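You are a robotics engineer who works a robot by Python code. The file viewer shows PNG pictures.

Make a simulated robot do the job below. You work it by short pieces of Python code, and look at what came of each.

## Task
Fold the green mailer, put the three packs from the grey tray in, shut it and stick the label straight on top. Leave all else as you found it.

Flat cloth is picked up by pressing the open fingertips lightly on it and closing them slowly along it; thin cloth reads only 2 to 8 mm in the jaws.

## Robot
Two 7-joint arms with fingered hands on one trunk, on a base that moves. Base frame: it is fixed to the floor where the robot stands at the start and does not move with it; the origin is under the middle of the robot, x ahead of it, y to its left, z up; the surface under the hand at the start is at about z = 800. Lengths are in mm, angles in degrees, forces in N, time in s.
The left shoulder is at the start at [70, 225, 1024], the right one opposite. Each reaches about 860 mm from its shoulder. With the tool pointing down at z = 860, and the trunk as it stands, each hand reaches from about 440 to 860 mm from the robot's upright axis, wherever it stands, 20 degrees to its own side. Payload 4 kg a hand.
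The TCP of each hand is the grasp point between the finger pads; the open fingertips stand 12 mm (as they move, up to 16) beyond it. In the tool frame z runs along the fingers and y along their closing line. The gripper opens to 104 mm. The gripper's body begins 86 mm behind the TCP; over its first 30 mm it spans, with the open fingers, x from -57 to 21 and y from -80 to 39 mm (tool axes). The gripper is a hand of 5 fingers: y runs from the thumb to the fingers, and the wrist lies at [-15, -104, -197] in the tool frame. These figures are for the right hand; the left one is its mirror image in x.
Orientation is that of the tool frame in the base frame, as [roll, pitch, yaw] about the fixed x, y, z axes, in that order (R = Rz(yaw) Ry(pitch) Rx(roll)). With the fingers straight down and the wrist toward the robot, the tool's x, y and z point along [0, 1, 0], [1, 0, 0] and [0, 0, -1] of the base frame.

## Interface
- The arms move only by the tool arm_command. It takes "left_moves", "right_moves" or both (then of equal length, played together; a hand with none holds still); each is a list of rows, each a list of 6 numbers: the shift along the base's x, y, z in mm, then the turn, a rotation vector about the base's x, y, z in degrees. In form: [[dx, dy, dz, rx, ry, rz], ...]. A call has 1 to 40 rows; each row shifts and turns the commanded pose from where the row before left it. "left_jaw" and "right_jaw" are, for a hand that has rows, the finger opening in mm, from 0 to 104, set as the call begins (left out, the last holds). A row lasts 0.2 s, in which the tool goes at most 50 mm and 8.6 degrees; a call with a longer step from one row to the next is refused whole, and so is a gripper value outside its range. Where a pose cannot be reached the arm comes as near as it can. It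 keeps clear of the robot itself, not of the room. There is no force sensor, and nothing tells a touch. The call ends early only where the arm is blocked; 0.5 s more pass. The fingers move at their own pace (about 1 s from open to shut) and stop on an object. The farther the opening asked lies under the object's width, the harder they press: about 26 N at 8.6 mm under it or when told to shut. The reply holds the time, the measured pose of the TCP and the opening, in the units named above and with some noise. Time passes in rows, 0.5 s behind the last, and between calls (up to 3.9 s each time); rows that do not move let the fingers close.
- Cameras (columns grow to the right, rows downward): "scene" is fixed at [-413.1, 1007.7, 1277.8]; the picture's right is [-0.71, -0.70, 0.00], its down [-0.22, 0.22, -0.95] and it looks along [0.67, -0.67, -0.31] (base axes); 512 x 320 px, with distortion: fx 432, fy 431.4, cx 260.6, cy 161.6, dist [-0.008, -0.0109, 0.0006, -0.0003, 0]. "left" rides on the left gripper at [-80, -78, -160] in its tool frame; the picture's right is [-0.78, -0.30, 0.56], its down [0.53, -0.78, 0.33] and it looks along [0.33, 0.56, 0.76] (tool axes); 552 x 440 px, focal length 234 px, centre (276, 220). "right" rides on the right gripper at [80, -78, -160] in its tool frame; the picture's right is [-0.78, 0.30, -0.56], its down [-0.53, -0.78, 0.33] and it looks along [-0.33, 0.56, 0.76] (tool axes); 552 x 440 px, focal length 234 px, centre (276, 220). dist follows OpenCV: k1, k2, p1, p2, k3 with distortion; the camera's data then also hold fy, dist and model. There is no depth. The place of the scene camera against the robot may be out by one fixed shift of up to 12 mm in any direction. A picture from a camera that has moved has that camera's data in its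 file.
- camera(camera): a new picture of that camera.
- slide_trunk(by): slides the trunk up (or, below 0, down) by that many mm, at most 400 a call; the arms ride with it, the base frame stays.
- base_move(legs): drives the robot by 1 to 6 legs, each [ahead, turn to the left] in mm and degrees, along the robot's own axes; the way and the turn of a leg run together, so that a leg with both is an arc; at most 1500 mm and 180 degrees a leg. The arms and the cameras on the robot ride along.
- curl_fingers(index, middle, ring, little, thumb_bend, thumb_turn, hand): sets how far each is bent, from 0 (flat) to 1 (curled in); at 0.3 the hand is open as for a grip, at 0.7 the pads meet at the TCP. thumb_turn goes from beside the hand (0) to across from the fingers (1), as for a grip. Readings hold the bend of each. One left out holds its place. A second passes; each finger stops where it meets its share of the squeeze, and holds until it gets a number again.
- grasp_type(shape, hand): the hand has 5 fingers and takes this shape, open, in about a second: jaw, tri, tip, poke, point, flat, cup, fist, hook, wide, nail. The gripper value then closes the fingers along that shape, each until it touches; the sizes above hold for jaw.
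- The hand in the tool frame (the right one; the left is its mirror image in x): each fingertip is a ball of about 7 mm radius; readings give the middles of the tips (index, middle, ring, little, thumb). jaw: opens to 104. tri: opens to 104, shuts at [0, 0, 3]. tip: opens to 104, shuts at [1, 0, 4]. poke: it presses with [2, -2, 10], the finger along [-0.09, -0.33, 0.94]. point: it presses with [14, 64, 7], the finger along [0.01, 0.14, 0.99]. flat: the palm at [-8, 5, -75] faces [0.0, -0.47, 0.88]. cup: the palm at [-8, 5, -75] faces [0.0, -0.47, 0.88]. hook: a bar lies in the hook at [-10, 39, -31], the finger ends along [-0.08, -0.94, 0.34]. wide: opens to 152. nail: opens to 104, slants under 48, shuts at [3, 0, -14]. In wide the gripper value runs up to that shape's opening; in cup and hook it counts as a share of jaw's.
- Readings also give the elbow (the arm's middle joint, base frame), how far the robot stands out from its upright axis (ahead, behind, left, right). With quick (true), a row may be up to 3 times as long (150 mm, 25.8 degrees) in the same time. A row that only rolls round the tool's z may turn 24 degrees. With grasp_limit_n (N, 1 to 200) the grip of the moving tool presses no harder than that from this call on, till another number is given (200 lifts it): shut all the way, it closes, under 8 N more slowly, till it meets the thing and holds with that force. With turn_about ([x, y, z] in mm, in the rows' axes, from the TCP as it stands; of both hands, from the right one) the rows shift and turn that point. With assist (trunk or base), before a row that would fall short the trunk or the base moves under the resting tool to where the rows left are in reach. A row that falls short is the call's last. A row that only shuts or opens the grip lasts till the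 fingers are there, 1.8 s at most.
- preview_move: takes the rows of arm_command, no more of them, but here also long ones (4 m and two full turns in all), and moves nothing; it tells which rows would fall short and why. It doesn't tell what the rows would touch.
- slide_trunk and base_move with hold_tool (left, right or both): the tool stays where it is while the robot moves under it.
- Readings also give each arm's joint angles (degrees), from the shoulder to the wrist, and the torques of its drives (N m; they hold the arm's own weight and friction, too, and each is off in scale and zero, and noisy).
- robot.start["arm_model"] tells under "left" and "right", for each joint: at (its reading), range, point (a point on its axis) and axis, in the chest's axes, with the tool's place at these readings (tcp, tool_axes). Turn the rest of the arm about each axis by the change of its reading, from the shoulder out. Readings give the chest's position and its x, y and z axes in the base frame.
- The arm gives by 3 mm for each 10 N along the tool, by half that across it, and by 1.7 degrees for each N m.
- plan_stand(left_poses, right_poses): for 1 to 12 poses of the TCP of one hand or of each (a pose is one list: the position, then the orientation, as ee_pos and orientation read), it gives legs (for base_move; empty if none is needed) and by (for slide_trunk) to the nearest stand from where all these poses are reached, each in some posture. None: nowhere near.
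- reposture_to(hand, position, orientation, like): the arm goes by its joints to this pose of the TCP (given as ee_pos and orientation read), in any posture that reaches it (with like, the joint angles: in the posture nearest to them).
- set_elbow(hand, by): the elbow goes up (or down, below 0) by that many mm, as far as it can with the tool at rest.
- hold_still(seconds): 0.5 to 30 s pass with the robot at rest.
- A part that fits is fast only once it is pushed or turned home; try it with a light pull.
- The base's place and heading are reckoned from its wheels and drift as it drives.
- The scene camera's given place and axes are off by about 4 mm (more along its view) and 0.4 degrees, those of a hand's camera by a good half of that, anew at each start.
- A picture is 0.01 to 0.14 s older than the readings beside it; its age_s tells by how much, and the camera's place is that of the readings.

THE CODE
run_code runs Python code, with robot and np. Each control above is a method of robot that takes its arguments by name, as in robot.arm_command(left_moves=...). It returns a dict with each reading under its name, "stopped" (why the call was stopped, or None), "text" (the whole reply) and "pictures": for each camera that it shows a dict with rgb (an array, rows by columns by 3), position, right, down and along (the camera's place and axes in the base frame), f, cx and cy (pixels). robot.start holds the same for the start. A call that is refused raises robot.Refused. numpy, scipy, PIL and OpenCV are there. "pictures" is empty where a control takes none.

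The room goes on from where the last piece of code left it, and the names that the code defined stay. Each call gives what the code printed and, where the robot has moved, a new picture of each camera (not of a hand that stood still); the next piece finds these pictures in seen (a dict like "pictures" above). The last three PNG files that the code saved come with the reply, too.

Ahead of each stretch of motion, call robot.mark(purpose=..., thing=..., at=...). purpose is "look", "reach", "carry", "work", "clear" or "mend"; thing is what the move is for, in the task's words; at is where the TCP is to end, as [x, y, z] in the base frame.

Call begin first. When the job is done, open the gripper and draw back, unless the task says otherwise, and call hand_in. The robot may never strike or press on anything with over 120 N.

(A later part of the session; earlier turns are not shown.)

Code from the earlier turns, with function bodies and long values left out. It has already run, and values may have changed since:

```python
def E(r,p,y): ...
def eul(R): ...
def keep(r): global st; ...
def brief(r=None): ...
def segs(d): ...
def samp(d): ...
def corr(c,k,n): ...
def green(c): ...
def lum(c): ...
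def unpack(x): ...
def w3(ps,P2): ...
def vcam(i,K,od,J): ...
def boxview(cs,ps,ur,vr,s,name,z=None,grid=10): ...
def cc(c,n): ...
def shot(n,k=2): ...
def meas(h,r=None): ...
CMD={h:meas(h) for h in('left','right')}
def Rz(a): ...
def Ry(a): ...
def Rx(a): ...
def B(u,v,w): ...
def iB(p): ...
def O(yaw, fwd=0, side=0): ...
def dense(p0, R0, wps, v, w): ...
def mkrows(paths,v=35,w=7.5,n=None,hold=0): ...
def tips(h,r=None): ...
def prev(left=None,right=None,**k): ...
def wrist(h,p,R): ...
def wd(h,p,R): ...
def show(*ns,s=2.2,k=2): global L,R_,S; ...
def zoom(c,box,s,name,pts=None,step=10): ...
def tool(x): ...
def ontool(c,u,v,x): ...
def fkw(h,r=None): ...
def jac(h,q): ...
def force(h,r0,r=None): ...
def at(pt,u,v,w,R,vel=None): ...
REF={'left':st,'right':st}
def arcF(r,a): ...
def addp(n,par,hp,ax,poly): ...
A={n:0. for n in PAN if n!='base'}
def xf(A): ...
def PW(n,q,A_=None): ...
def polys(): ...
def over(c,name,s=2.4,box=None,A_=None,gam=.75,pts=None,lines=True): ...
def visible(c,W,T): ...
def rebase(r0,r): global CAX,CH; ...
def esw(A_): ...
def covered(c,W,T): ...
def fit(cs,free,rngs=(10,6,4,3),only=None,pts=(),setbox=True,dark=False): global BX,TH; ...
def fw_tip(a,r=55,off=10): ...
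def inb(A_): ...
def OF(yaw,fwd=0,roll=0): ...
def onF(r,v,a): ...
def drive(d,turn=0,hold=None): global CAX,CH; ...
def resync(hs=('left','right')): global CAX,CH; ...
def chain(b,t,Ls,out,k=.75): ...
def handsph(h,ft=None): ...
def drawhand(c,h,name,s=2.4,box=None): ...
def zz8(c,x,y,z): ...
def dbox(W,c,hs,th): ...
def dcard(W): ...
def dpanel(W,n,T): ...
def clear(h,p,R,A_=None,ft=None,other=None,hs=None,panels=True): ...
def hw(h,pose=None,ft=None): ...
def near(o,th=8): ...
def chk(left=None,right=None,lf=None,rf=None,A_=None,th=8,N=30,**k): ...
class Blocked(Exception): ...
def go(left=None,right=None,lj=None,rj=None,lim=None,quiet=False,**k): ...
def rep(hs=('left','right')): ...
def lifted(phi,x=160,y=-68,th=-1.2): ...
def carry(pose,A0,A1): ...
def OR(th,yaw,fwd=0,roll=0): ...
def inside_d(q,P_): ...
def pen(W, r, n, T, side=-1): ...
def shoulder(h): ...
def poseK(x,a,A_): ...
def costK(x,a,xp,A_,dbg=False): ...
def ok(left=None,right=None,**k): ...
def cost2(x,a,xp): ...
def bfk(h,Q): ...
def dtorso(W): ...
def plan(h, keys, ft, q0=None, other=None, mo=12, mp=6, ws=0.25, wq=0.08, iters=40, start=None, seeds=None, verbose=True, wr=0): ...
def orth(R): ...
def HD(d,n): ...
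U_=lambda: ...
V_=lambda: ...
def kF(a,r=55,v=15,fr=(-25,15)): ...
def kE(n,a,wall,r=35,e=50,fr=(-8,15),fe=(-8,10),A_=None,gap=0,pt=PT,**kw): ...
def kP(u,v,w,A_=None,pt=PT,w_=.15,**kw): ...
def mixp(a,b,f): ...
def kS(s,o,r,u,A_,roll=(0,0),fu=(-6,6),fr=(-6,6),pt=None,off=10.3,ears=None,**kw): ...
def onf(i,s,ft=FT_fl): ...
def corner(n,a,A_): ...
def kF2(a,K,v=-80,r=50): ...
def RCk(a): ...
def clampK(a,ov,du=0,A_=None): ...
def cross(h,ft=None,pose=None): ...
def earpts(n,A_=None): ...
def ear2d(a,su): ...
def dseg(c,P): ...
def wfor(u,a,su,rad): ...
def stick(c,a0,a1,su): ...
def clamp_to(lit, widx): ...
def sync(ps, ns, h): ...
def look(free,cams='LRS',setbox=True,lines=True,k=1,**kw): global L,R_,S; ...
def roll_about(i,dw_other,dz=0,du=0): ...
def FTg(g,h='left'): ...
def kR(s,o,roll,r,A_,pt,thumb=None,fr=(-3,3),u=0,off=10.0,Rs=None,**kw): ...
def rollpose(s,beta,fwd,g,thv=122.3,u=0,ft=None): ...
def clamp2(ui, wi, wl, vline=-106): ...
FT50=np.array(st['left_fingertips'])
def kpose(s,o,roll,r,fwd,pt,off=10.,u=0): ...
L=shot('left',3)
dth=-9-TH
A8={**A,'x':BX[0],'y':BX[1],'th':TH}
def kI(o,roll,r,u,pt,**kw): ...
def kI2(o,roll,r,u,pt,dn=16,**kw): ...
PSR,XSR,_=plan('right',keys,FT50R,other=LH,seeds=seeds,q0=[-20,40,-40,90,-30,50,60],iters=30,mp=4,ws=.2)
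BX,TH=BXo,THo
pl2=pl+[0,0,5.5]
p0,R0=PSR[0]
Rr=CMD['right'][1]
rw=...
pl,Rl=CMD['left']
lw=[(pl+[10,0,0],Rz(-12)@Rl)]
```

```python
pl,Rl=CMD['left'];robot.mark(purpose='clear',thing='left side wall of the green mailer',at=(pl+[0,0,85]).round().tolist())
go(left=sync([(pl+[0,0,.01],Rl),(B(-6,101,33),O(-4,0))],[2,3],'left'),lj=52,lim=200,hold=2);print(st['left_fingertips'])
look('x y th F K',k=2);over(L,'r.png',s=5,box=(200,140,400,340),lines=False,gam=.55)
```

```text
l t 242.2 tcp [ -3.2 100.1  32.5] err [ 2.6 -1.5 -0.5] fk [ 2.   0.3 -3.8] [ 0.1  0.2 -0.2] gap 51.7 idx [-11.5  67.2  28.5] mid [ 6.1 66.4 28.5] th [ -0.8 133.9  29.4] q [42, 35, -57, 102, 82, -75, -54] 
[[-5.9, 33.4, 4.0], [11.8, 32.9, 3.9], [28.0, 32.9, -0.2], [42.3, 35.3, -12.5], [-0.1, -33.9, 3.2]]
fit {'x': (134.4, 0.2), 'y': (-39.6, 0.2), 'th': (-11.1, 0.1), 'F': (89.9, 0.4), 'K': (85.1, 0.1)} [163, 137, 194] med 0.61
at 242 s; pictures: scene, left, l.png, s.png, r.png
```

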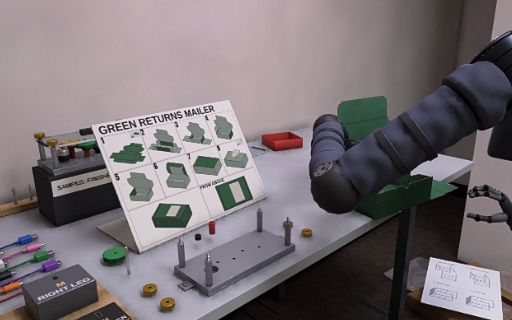

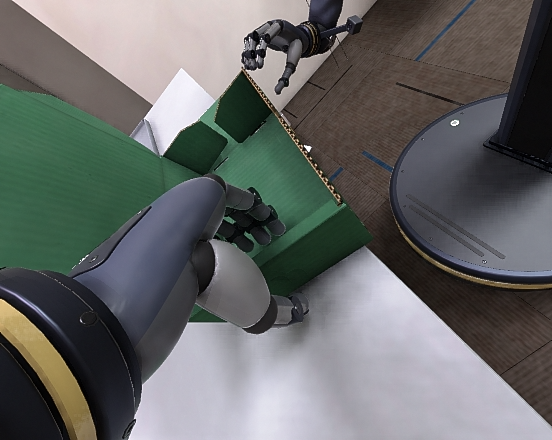

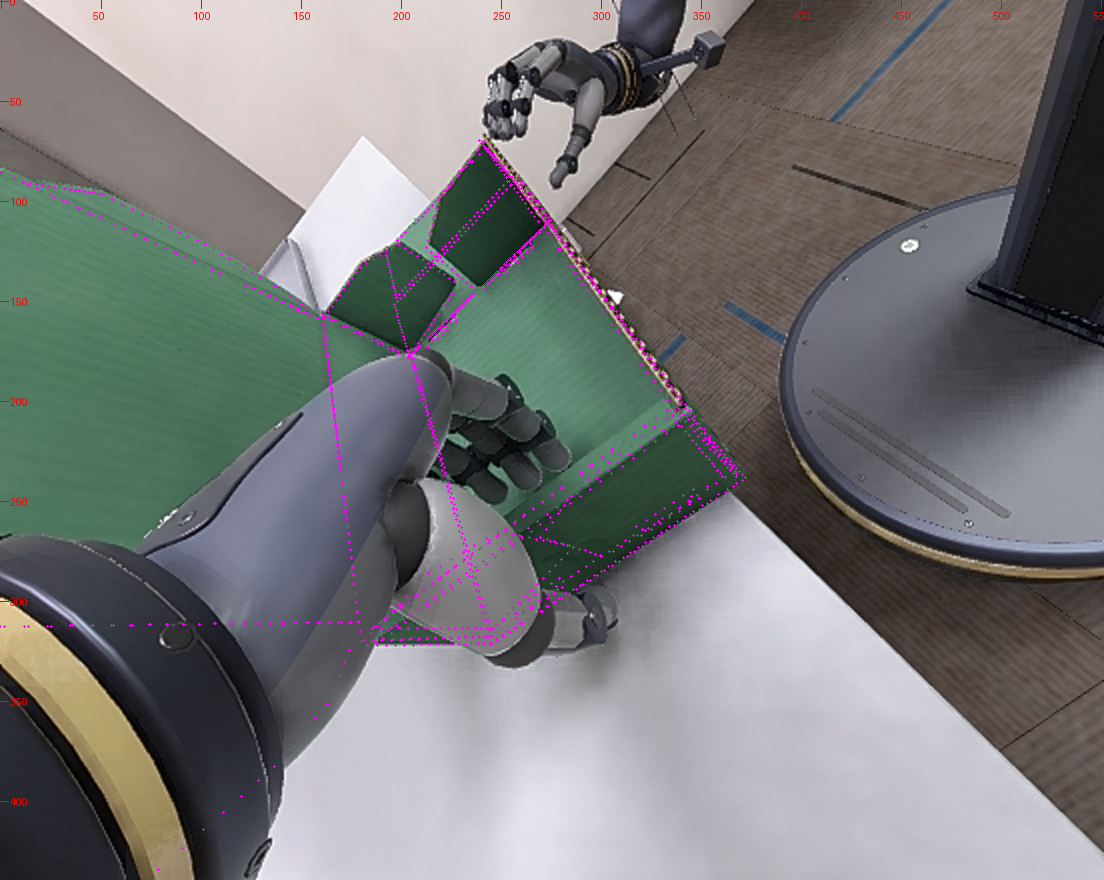

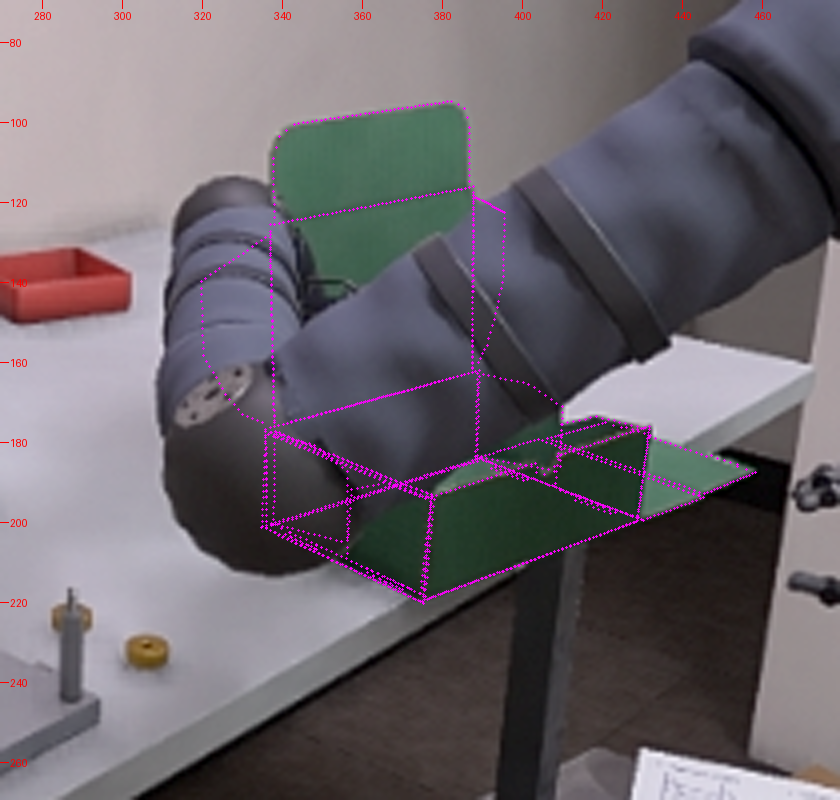

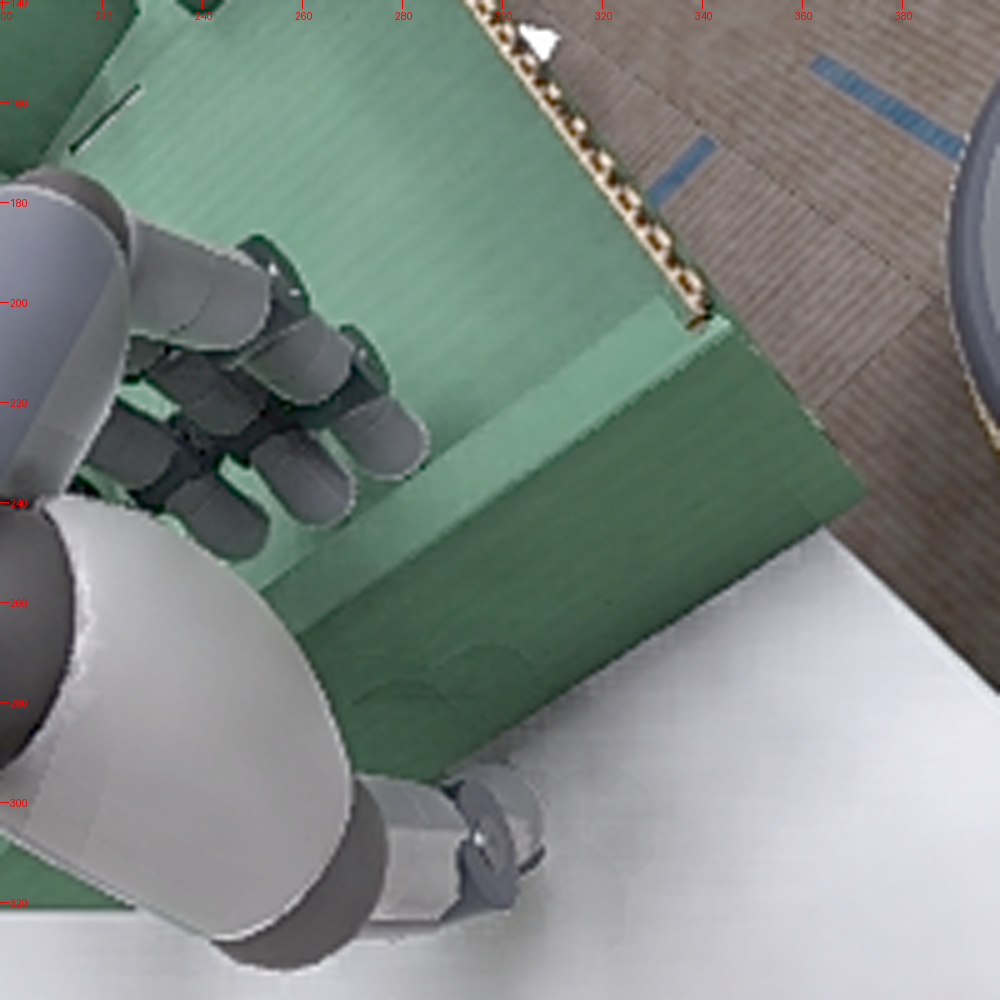

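```python
A8=dict(A);FTl=np.array(st['left_fingertips']);FT50R=np.array(st['right_fingertips']);PIr,PMr,PTr=FT50R[0],FT50R[1],FT50R[4]
HL0=at(FTl[1],6,60,7,O(0,-8));HL=at(FTl[1],6,60,-1.5,O(0,-8));LH=hw('left',HL0)
print(near(clear('left',*HL0),15),iB(HL0[0]+HL0[1]@FTl[4]))
keys=[kI2(0,0,48,-40,PIr,off=16,R=O(128,86),wR=.1),kI2(12,0,48,-40,PIr),kI2(28,2,50,-40,PIr),kI2(45,5,52,-36,PIr,dn=10),kI2(65,8,53,-26,PIr,dn=4),kI(88,15,52,0,PMr,R=O(180,47),wR=.4)]
seeds=[mixp((0,O(128,86)),(0,O(180,47)),f)[1] for f in(0,.1,.25,.45,.7,1)]
PSR,XSR,_=plan('right',keys,FT50R,other=LH,seeds=seeds,iters=30,mp=4,ws=.2)
p0,R0=PSR[0];rw=[(p0+[-25,-10,-6],R0),(p0+[0,0,-2],R0)];lw=[HL0+(14,),HL+(5,)]
chk(left=lw,right=rw,th=12);ok(left=lw,right=rw)
```

```text
{'table': (2.0, 'idx3'), 'base': (-0.5, 'idx3'), 'eFL': (6.5, 'th3'), 'oL': (2.6, 'th1'), 'sL': (2.9, 'th1'), 'iL': (8.7, 'th1')} [ -5.9        126.05248582  16.98995079]
cost 26.0
0 pt [ -45. -242.  -32.] e 0.2 dir [0.56 0.47 0.68] palm [ 0.52  0.43 -0.74] q [-25, 16, 6, 63, -15, 88, 30] {'iR': (1.9, 'mid2')}
1 pt [ -45. -245.    1.] e 0.1 dir [0.54 0.55 0.64] palm [ 0.48  0.43 -0.77] q [-30, 20, 7, 75, -16, 81, 34] {'iR': (1.6, 'mid2')}
2 pt [ -41. -236.   45.] e 0.0 dir [0.48 0.66 0.58] palm [ 0.4   0.42 -0.81] q [-35, 27, 8, 89, -18, 73, 40] {'iR': (2.0, 'idx2')}
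3 pt [ -37. -209.   84.] e 0.0 dir [0.37 0.8  0.47] palm [ 0.28  0.39 -0.88] q [-37, 37, 8, 101, -21, 64, 49] {'iR': (0.1, 'idx2')}
4 pt [ -24. -169.  117.] e 0.0 dir [0.22 0.92 0.33] palm [ 0.15  0.3  -0.94] q [-31, 51, 3, 109, -26, 55, 62] {'iR': (-0.0, 'idx3')}
5 pt [   7. -111.  133.] e 0.0 dir [0.04 0.98 0.17] palm [ 0.02  0.17 -0.98] q [-9, 57, -14, 111, -39, 51, 83] {'iR': (-0.7, 'idx3')}
 chk left {'table': (-6.5, 'idx3', 1.0), 'base': (-8.8, 'mid3', 1.0), 'eFL': (6.5, 'th3', 0.47), 'oL': (-2.3, 'th1', 1.0), 'sL': (-2.1, 'th1', 1.0), 'iL': (4.1, 'th1', 1.0)}
 chk right {'iR': (3.7, 'mid2', 1.0)}
4 rows: ['every row is in reach']
at 242 s; pictures: scene
```

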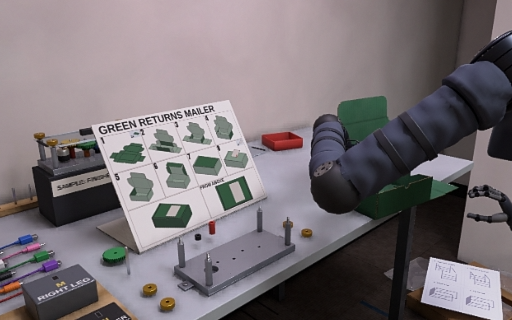

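```python
import inspect
print({k:round(float(v),1) for k,v in A.items()})
print(BX,TH)
for p,R in PSR: print(np.round(iB(p),1),np.round(eul(R),1))
print(HL0,HL)
```

```text
{'F': 89.9, 'K': 85.1, 'lid': -1.0, 'tuck': 0.0, 'eKL': 98.5, 'eFL': 89.9, 'flL': 0.0, 'oL': 89.2, 'sL': 90.0, 'iL': 90.0, 'eKR': 77.5, 'eFR': 93.0, 'flR': -18.6, 'oR': 0.0, 'sR': 0.0, 'iR': 0.0, 'x': 134.4, 'y': -39.6, 'z': 803.5, 'th': -11.1, 'rx': 0.0, 'ry': 0.0}
[134.35028947 -39.60856785 803.5       ] -11.113849653336302
[ -47.6 -251.9  -64. ] [ 98.3   0.3 118.6]
[ -47.4 -256.5  -29.7] [101.2   1.9 123. ]
[ -43.  -249.9   15.4] [105.7   3.7 130.7]
[ -37.5 -226.6   56.1] [112.7   4.6 141.4]
[ -22.4 -190.8   91.3] [121.9   3.9 154. ]
[  -4.8 -134.3  111.5] [131.1   0.7 166.7]
(array([146.40004555,  51.82042599, 818.94084049]), array([[ 0.9812461 , -0.19088324,  0.02682689],
       [-0.19275916, -0.97169668,  0.13656306],
       [ 0.        , -0.1391731 , -0.99026807]])) (array([146.40004555,  51.82042599, 810.44084049]), array([[ 0.9812461 , -0.19088324,  0.02682689],
       [-0.19275916, -0.97169668,  0.13656306],
       [ 0.        , -0.1391731 , -0.99026807]]))
at 242 s; pictures: none, as the robot has not moved
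```

```python
look([],lines=True)
p0,R0=PSR[0]
lw=[HL0+(14,),HL+(5,)];rw=[(p0+[-25,-10,-6],R0),(p0+[0,0,-2],R0)]
chk(left=lw,right=rw,lf=FT50,rf=FT50R)
rep()
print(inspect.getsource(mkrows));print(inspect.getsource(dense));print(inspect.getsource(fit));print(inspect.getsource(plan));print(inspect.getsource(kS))
```

```text
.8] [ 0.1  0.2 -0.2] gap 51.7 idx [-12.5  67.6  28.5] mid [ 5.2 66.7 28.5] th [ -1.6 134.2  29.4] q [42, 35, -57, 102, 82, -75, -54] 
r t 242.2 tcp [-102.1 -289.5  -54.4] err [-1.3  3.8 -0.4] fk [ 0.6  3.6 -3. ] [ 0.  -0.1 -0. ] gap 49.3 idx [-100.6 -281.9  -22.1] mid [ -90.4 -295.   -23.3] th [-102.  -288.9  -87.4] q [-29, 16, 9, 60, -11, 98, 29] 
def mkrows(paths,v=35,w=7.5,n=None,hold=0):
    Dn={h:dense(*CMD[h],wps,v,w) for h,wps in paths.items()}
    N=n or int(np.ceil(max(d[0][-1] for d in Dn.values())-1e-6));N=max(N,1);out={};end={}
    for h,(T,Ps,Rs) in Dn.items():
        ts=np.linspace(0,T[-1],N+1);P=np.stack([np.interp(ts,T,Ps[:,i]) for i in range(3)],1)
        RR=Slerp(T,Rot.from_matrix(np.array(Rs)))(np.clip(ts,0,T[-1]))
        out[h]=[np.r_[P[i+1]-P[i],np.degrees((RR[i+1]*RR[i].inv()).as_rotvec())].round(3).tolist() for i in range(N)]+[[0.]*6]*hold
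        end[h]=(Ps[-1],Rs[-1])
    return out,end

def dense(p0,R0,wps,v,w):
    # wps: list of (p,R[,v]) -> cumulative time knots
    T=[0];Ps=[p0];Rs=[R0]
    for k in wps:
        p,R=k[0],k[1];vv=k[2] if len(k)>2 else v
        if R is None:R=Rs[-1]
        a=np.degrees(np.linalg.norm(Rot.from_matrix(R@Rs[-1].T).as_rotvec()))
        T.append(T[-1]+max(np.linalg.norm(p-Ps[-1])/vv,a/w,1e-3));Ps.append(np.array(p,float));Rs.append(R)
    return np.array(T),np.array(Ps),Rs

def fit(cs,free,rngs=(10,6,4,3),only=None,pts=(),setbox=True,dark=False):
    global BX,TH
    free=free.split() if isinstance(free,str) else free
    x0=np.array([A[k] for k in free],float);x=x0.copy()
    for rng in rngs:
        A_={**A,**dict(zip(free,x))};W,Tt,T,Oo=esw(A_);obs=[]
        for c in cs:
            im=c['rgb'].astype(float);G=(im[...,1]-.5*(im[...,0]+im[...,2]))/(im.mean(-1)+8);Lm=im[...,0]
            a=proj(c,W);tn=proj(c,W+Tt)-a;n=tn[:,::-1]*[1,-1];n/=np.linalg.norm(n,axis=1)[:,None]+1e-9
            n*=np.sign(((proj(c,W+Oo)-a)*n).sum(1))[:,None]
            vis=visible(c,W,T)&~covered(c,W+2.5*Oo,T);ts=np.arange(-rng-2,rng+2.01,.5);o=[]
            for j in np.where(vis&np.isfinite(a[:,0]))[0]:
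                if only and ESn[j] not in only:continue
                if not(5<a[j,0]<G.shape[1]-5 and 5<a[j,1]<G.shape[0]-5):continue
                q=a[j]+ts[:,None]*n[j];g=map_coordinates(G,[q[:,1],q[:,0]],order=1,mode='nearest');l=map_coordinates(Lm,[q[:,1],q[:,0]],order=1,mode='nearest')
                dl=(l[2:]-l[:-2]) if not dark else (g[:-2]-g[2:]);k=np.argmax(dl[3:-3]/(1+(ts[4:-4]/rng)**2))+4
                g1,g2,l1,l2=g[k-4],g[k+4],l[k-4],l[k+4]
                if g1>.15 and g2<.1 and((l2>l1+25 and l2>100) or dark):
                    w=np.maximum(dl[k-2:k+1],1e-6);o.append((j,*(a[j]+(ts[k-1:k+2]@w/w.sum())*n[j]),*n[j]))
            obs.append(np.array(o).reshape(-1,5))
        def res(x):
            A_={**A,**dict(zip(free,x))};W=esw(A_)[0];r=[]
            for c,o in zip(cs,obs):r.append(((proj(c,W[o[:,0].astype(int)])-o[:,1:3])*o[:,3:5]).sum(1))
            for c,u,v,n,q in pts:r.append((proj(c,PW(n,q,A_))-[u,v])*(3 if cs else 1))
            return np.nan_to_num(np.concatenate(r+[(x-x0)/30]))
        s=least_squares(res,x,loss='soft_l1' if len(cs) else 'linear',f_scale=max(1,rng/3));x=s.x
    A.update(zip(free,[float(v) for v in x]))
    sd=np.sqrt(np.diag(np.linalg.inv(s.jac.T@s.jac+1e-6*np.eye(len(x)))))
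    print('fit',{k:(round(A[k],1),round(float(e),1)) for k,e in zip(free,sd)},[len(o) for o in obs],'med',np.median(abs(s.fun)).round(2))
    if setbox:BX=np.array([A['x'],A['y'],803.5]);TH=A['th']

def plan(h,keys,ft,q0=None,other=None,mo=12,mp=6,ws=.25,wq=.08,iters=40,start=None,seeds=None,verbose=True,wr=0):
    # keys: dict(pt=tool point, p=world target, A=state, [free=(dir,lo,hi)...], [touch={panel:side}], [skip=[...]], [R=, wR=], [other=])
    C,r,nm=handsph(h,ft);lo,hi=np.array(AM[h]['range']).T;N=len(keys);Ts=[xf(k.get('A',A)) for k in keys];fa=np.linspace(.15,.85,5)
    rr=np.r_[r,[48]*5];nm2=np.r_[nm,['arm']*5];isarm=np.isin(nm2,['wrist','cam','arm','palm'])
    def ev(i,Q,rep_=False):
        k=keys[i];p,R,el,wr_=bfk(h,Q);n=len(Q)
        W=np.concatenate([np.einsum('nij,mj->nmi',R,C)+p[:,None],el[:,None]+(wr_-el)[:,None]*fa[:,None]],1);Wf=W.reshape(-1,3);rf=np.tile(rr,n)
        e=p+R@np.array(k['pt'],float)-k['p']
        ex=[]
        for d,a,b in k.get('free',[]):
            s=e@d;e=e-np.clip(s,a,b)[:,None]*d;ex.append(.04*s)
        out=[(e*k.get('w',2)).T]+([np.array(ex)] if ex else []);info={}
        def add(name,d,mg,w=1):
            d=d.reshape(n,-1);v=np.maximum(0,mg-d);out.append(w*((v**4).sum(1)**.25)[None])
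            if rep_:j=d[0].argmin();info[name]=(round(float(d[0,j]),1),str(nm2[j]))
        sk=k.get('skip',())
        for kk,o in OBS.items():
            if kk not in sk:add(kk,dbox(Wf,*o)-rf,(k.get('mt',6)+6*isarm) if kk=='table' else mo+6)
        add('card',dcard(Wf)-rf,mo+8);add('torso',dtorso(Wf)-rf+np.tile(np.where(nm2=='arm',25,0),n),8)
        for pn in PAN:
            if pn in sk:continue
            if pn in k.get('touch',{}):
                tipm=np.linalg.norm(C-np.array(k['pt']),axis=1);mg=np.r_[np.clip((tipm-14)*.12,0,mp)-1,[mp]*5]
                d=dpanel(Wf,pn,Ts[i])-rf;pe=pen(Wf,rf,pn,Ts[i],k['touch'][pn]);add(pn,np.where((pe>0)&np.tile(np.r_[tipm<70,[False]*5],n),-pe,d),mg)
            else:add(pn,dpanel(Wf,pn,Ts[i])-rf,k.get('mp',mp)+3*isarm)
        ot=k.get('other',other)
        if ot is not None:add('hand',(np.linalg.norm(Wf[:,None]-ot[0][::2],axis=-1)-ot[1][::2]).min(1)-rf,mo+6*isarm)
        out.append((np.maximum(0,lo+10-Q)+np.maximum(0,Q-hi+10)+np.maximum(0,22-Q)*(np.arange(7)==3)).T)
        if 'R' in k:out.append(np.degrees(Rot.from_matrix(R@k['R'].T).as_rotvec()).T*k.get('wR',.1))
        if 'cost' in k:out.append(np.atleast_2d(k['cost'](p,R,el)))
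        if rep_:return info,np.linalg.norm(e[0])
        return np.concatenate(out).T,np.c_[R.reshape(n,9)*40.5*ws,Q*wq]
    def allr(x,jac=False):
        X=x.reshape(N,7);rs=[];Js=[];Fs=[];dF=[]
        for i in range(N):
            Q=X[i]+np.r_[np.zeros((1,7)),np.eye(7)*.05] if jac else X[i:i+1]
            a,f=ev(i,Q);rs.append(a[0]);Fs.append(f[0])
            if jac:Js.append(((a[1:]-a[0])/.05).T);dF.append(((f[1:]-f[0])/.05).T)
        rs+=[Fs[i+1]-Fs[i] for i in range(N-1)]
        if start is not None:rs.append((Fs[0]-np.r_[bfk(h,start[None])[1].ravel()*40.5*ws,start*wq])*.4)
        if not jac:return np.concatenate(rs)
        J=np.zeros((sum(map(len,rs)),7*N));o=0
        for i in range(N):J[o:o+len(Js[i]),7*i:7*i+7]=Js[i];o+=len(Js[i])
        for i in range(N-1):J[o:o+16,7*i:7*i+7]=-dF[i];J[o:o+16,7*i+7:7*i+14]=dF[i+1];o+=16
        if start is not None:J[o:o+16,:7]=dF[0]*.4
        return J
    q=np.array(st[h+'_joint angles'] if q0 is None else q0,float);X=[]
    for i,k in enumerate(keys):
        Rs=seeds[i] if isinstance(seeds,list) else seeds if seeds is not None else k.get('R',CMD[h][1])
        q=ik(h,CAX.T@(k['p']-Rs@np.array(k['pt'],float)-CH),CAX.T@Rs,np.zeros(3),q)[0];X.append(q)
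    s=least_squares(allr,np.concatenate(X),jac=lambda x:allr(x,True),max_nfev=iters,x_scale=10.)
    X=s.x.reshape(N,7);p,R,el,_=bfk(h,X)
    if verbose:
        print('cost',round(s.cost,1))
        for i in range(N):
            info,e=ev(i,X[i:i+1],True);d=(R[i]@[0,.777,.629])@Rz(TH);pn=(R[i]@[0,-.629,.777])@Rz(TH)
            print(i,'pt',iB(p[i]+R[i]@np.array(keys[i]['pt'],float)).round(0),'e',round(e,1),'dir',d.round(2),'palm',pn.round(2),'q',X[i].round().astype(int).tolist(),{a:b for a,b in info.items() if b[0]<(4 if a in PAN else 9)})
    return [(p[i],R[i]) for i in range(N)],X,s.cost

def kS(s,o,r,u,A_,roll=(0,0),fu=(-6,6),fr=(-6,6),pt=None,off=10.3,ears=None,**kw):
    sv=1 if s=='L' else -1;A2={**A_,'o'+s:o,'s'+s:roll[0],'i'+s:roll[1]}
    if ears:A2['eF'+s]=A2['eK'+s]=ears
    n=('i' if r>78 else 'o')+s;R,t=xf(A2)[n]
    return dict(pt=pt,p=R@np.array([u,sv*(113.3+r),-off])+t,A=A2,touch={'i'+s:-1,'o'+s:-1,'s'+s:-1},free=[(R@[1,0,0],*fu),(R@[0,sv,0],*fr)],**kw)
at 242 s; pictures: l.png, r.png, s.png
```

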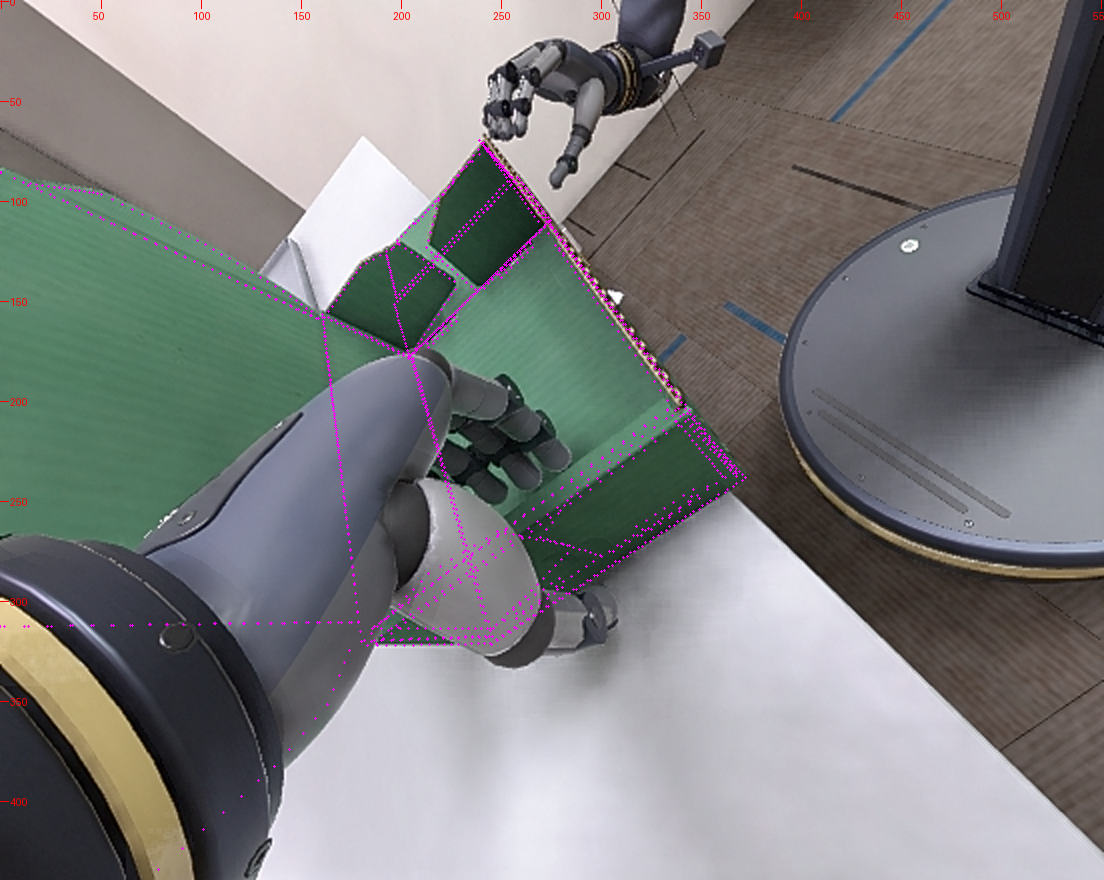

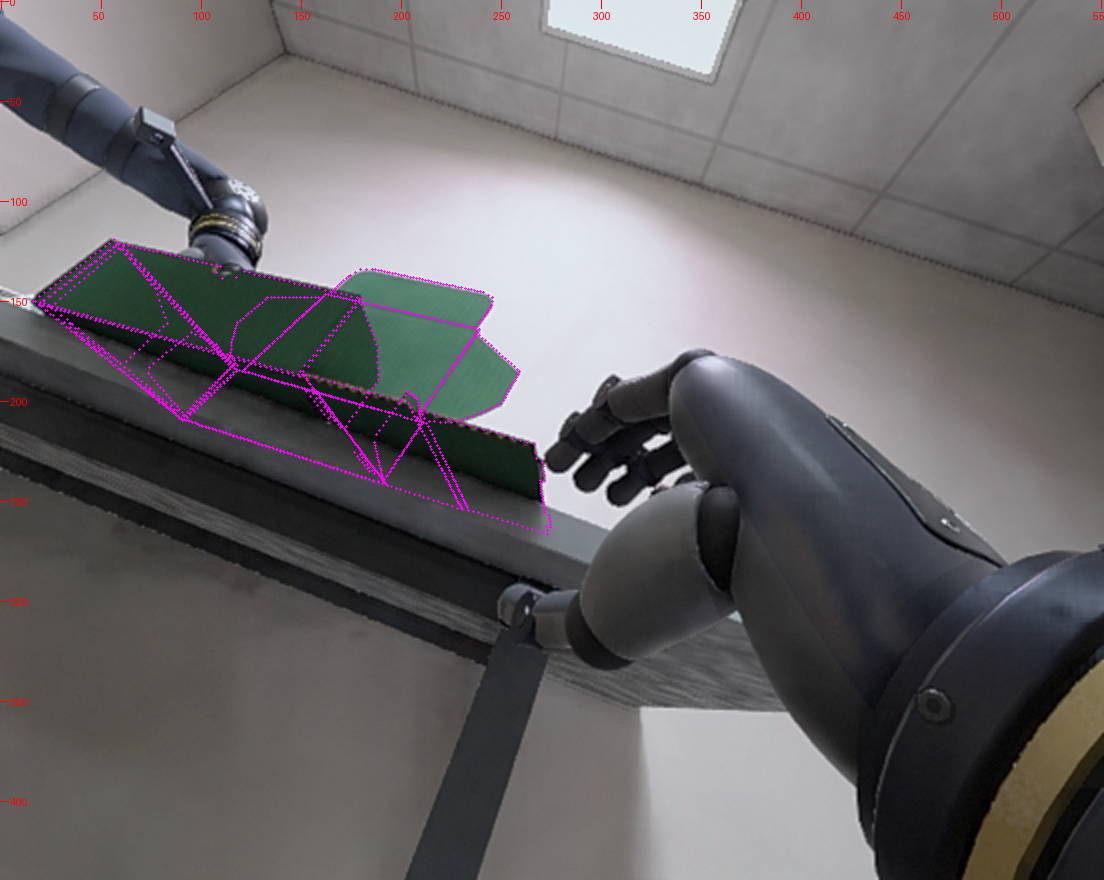

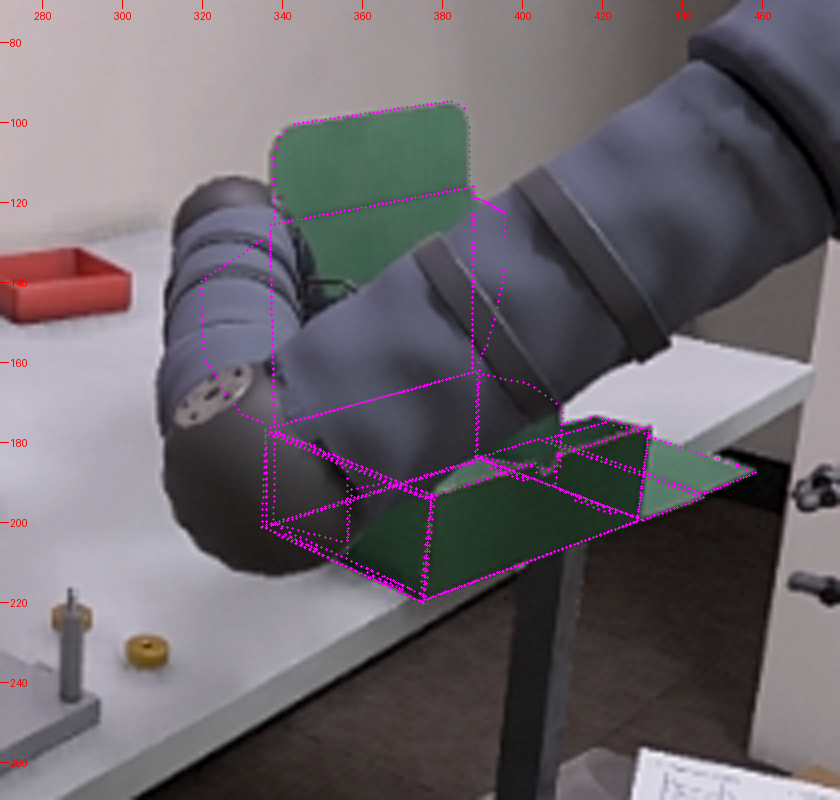

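```python
chk(left=lw,right=rw,lf=FT50,rf=FT50R)
ok(left=lw,right=rw)
rep()
print(iB(CMD['right'][0]),eul(CMD['right'][1]))
for (p,R) in PSR:
    print(iB(p+R@FT50R[1]).round(1),iB(p+R@FT50R[0]).round(1),iB(p+R@FT50R[2]).round(1),iB(p+R@FT50R[4]).round(1))
```

```text
chk left {'table': (-7.1, 'mid3', 1.0), 'base': (-8.6, 'mid3', 0.93), 'eFL': (5.6, 'th3', 0.47), 'oL': (-2.2, 'th1', 1.0), 'sL': (-1.9, 'th1', 1.0), 'iL': (4.2, 'th1', 1.0)}
 chk right {'iR': (3.7, 'mid2', 1.0)}
4 rows: ['every row is in reach']
l t 242.2 tcp [ -4.1 100.4  32.5] err [ 2.6 -1.5 -0.5] fk [ 2.   0.3 -3.8] [ 0.1  0.2 -0.2] gap 51.7 idx [-12.5  67.6  28.5] mid [ 5.2 66.7 28.5] th [ -1.6 134.2  29.4] q [42, 35, -57, 102, 82, -75, -54] 
r t 242.2 tcp [-102.1 -289.5  -54.4] err [-1.3  3.8 -0.4] fk [ 0.6  3.6 -3. ] [ 0.  -0.1 -0. ] gap 49.3 idx [-100.6 -281.9  -22.1] mid [ -90.4 -295.   -23.3] th [-102.  -288.9  -87.4] q [-29, 16, 9, 60, -11, 98, 29] 
[-100.06406214 -292.94787083  -53.95128487] [ 94.1067117   -0.73722965 115.6146917 ]
[ -34.2 -254.9  -33.2] [ -45.1 -242.3  -32.2] [ -26.5 -269.7  -31.8] [ -49.1 -253.4  -96.9]
[ -33.3 -256.7    0.9] [ -45.1 -245.     1.4] [ -24.4 -270.9    2.9] [ -49.3 -259.8  -62.5]
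[ -28.2 -245.9   45.4] [ -41.4 -235.8   45.4] [ -17.5 -258.6   48.2] [ -45.2 -256.1  -16.9]
[ -22.5 -216.6   84.6] [ -37.3 -209.    84.3] [  -9.6 -226.8   88. ] [ -40.  -236.8   24.8]
[  -8.3 -173.8  116.8] [ -24.3 -169.4  116.7] [   6.7 -180.6  120.5] [ -24.3 -205.9   62. ]
[   6.9 -111.   132.9] [  -9.7 -110.1  133.7] [  23.1 -113.9  136.1] [  -5.2 -153.8   84.9]
at 242 s; pictures: scene
```

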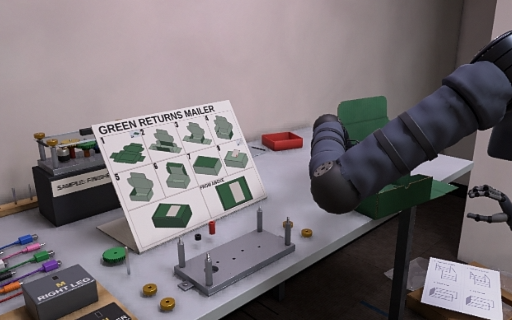

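```python
robot.mark(purpose="reach",thing="right side wall of the green mailer",at=rw[-1][0].round(0).tolist())
REF['left']=st;REF['right']=st
go(left=lw,right=rw,v=18)
look('x y th F K eKR eFR',k=1)
```

```text
l t 243.4 tcp [-3.5 89.8 15.4] err [ 1.8 -2.6  8.5] fk [ 3.1 -1.4  4.4] [-0.6 -0.2  0. ] gap 50.5 idx [-9.7 60.2  7.1] mid [ 7.8 58.8  7.2] th [ -3.6 123.8  16.6] q [43, 32, -62, 103, 72, -75, -44] ('F', array([  1.9,  -0.3, -16.3]))
r t 243.4 tcp [ -48.4 -249.5  -66.6] err [-0.2  2.5 -0.6] fk [ 1.   2.8 -3.9] [-0.1  0.  -0.3] gap 49.3 idx [ -45.8 -239.8  -34.9] mid [ -35.  -252.4  -35.8] th [ -49.9 -251.   -99.5] q [-24, 16, 6, 62, -15, 88, 29] ('F', array([3.1, 1.4, 1.4]))
fit {'x': (131.8, 0.1), 'y': (-39.4, 0.2), 'th': (-11.3, 0.1), 'F': (89.6, 0.3), 'K': (84.4, 0.1), 'eKR': (78.1, 1.3), 'eFR': (92.8, 1.8)} [141, 112, 189] med 0.5
at 243 s; pictures: scene, right, left, l.png, r.png, s.png
```

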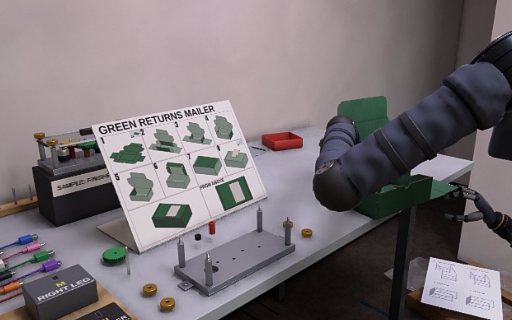

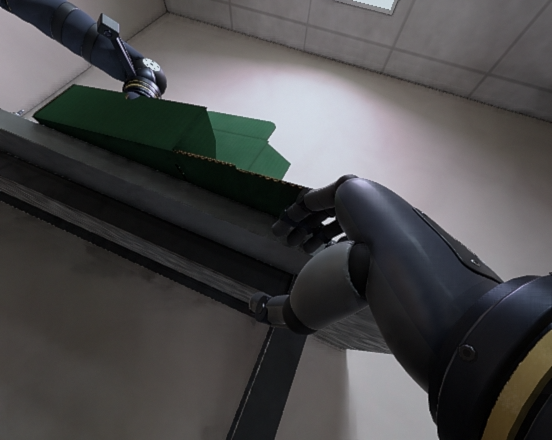

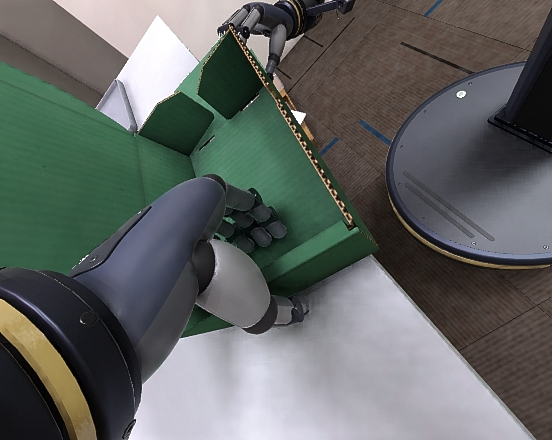

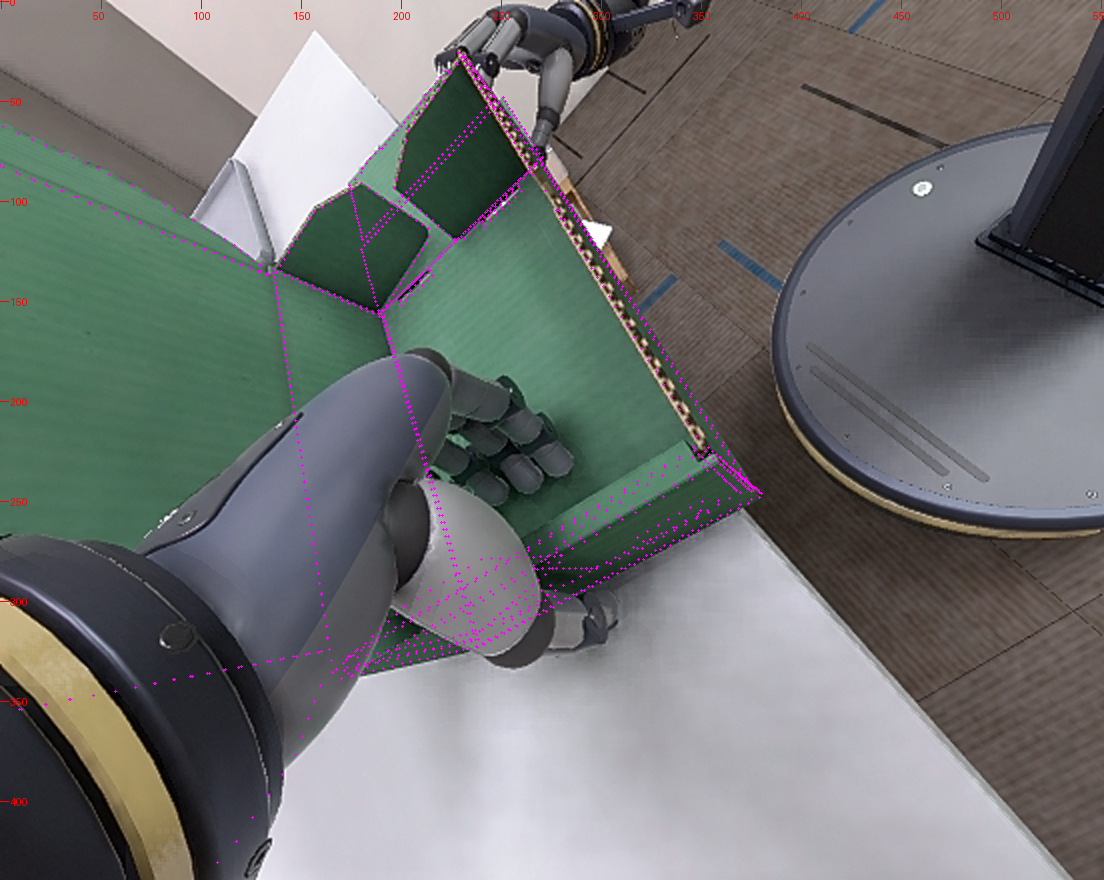

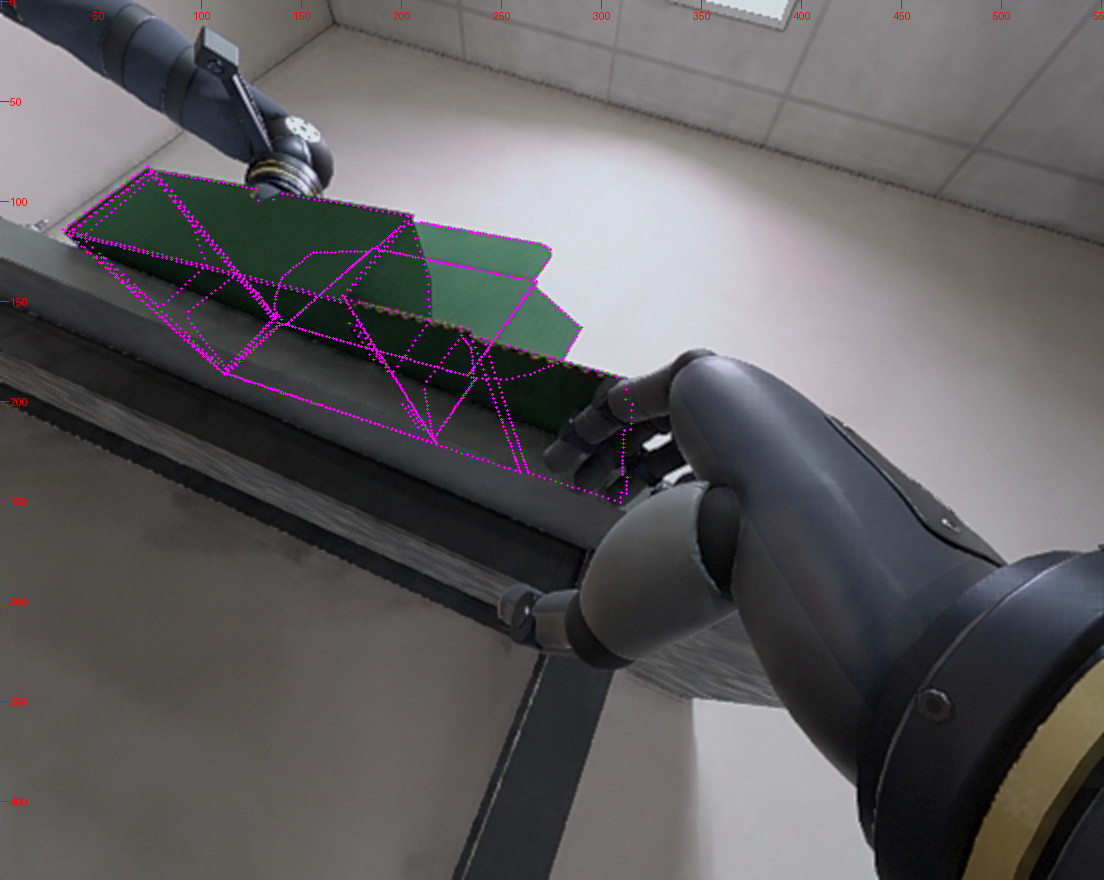

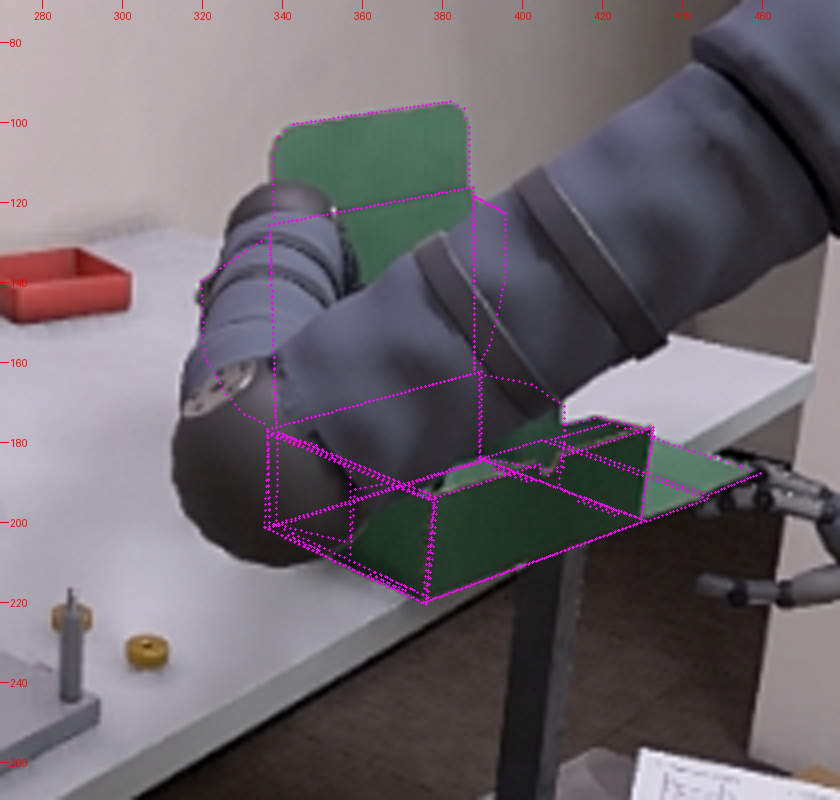

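```python
rw=PSR[1:5]
ok(right=rw,v=25)
robot.mark(purpose="work",thing="right side wall of the green mailer",at=PSR[-1][0].round(0).tolist())
go(right=rw,v=25)
A.update(oR=62,sR=3,iR=3,eKR=85)
look('oR sR iR x y th K',k=1,rngs=(16,10,6,4,3));rep(['left'])
```

```text
8 rows: ['every row is in reach']
r t 245.5 tcp [ -21.8 -188.8   92. ] err [-2.1  2.2  0.7] fk [-1.   3.1 -0.5] [-0.2  0.  -0.2] gap 49.0 idx [ -25.2 -167.3  115.4] mid [  -7.7 -171.8  117.4] th [ -23.8 -204.    62.8] q [-32, 51, 2, 110, -26, 54, 61] ('F', array([ 2.8, -3.6,  5.9]))
fit {'oR': (65.6, 1.6), 'sR': (-18.0, 11.5), 'iR': (26.1, 10.4), 'x': (133.0, 0.1), 'y': (-40.5, 0.2), 'th': (-11.4, 0.1), 'K': (84.6, 0.1)} [126, 179, 164] med 0.54
l t 245.5 tcp [-2.4 92.2 15.7] err [ 2.5 -1.5  8.8] fk [ 3.1 -1.   7.3] [-0.7 -0.2 -0.1] gap 51.8 idx [-8.3 61.9  7.9] mid [ 8.4 57.6  7.8] th [ -2.7 126.2  16.8] q [43, 32, -61, 103, 72, -75, -44] ('F', array([  1.2,  -3.4, -18.6]))
at 245 s; pictures: scene, right, l.png, r.png, s.png
```

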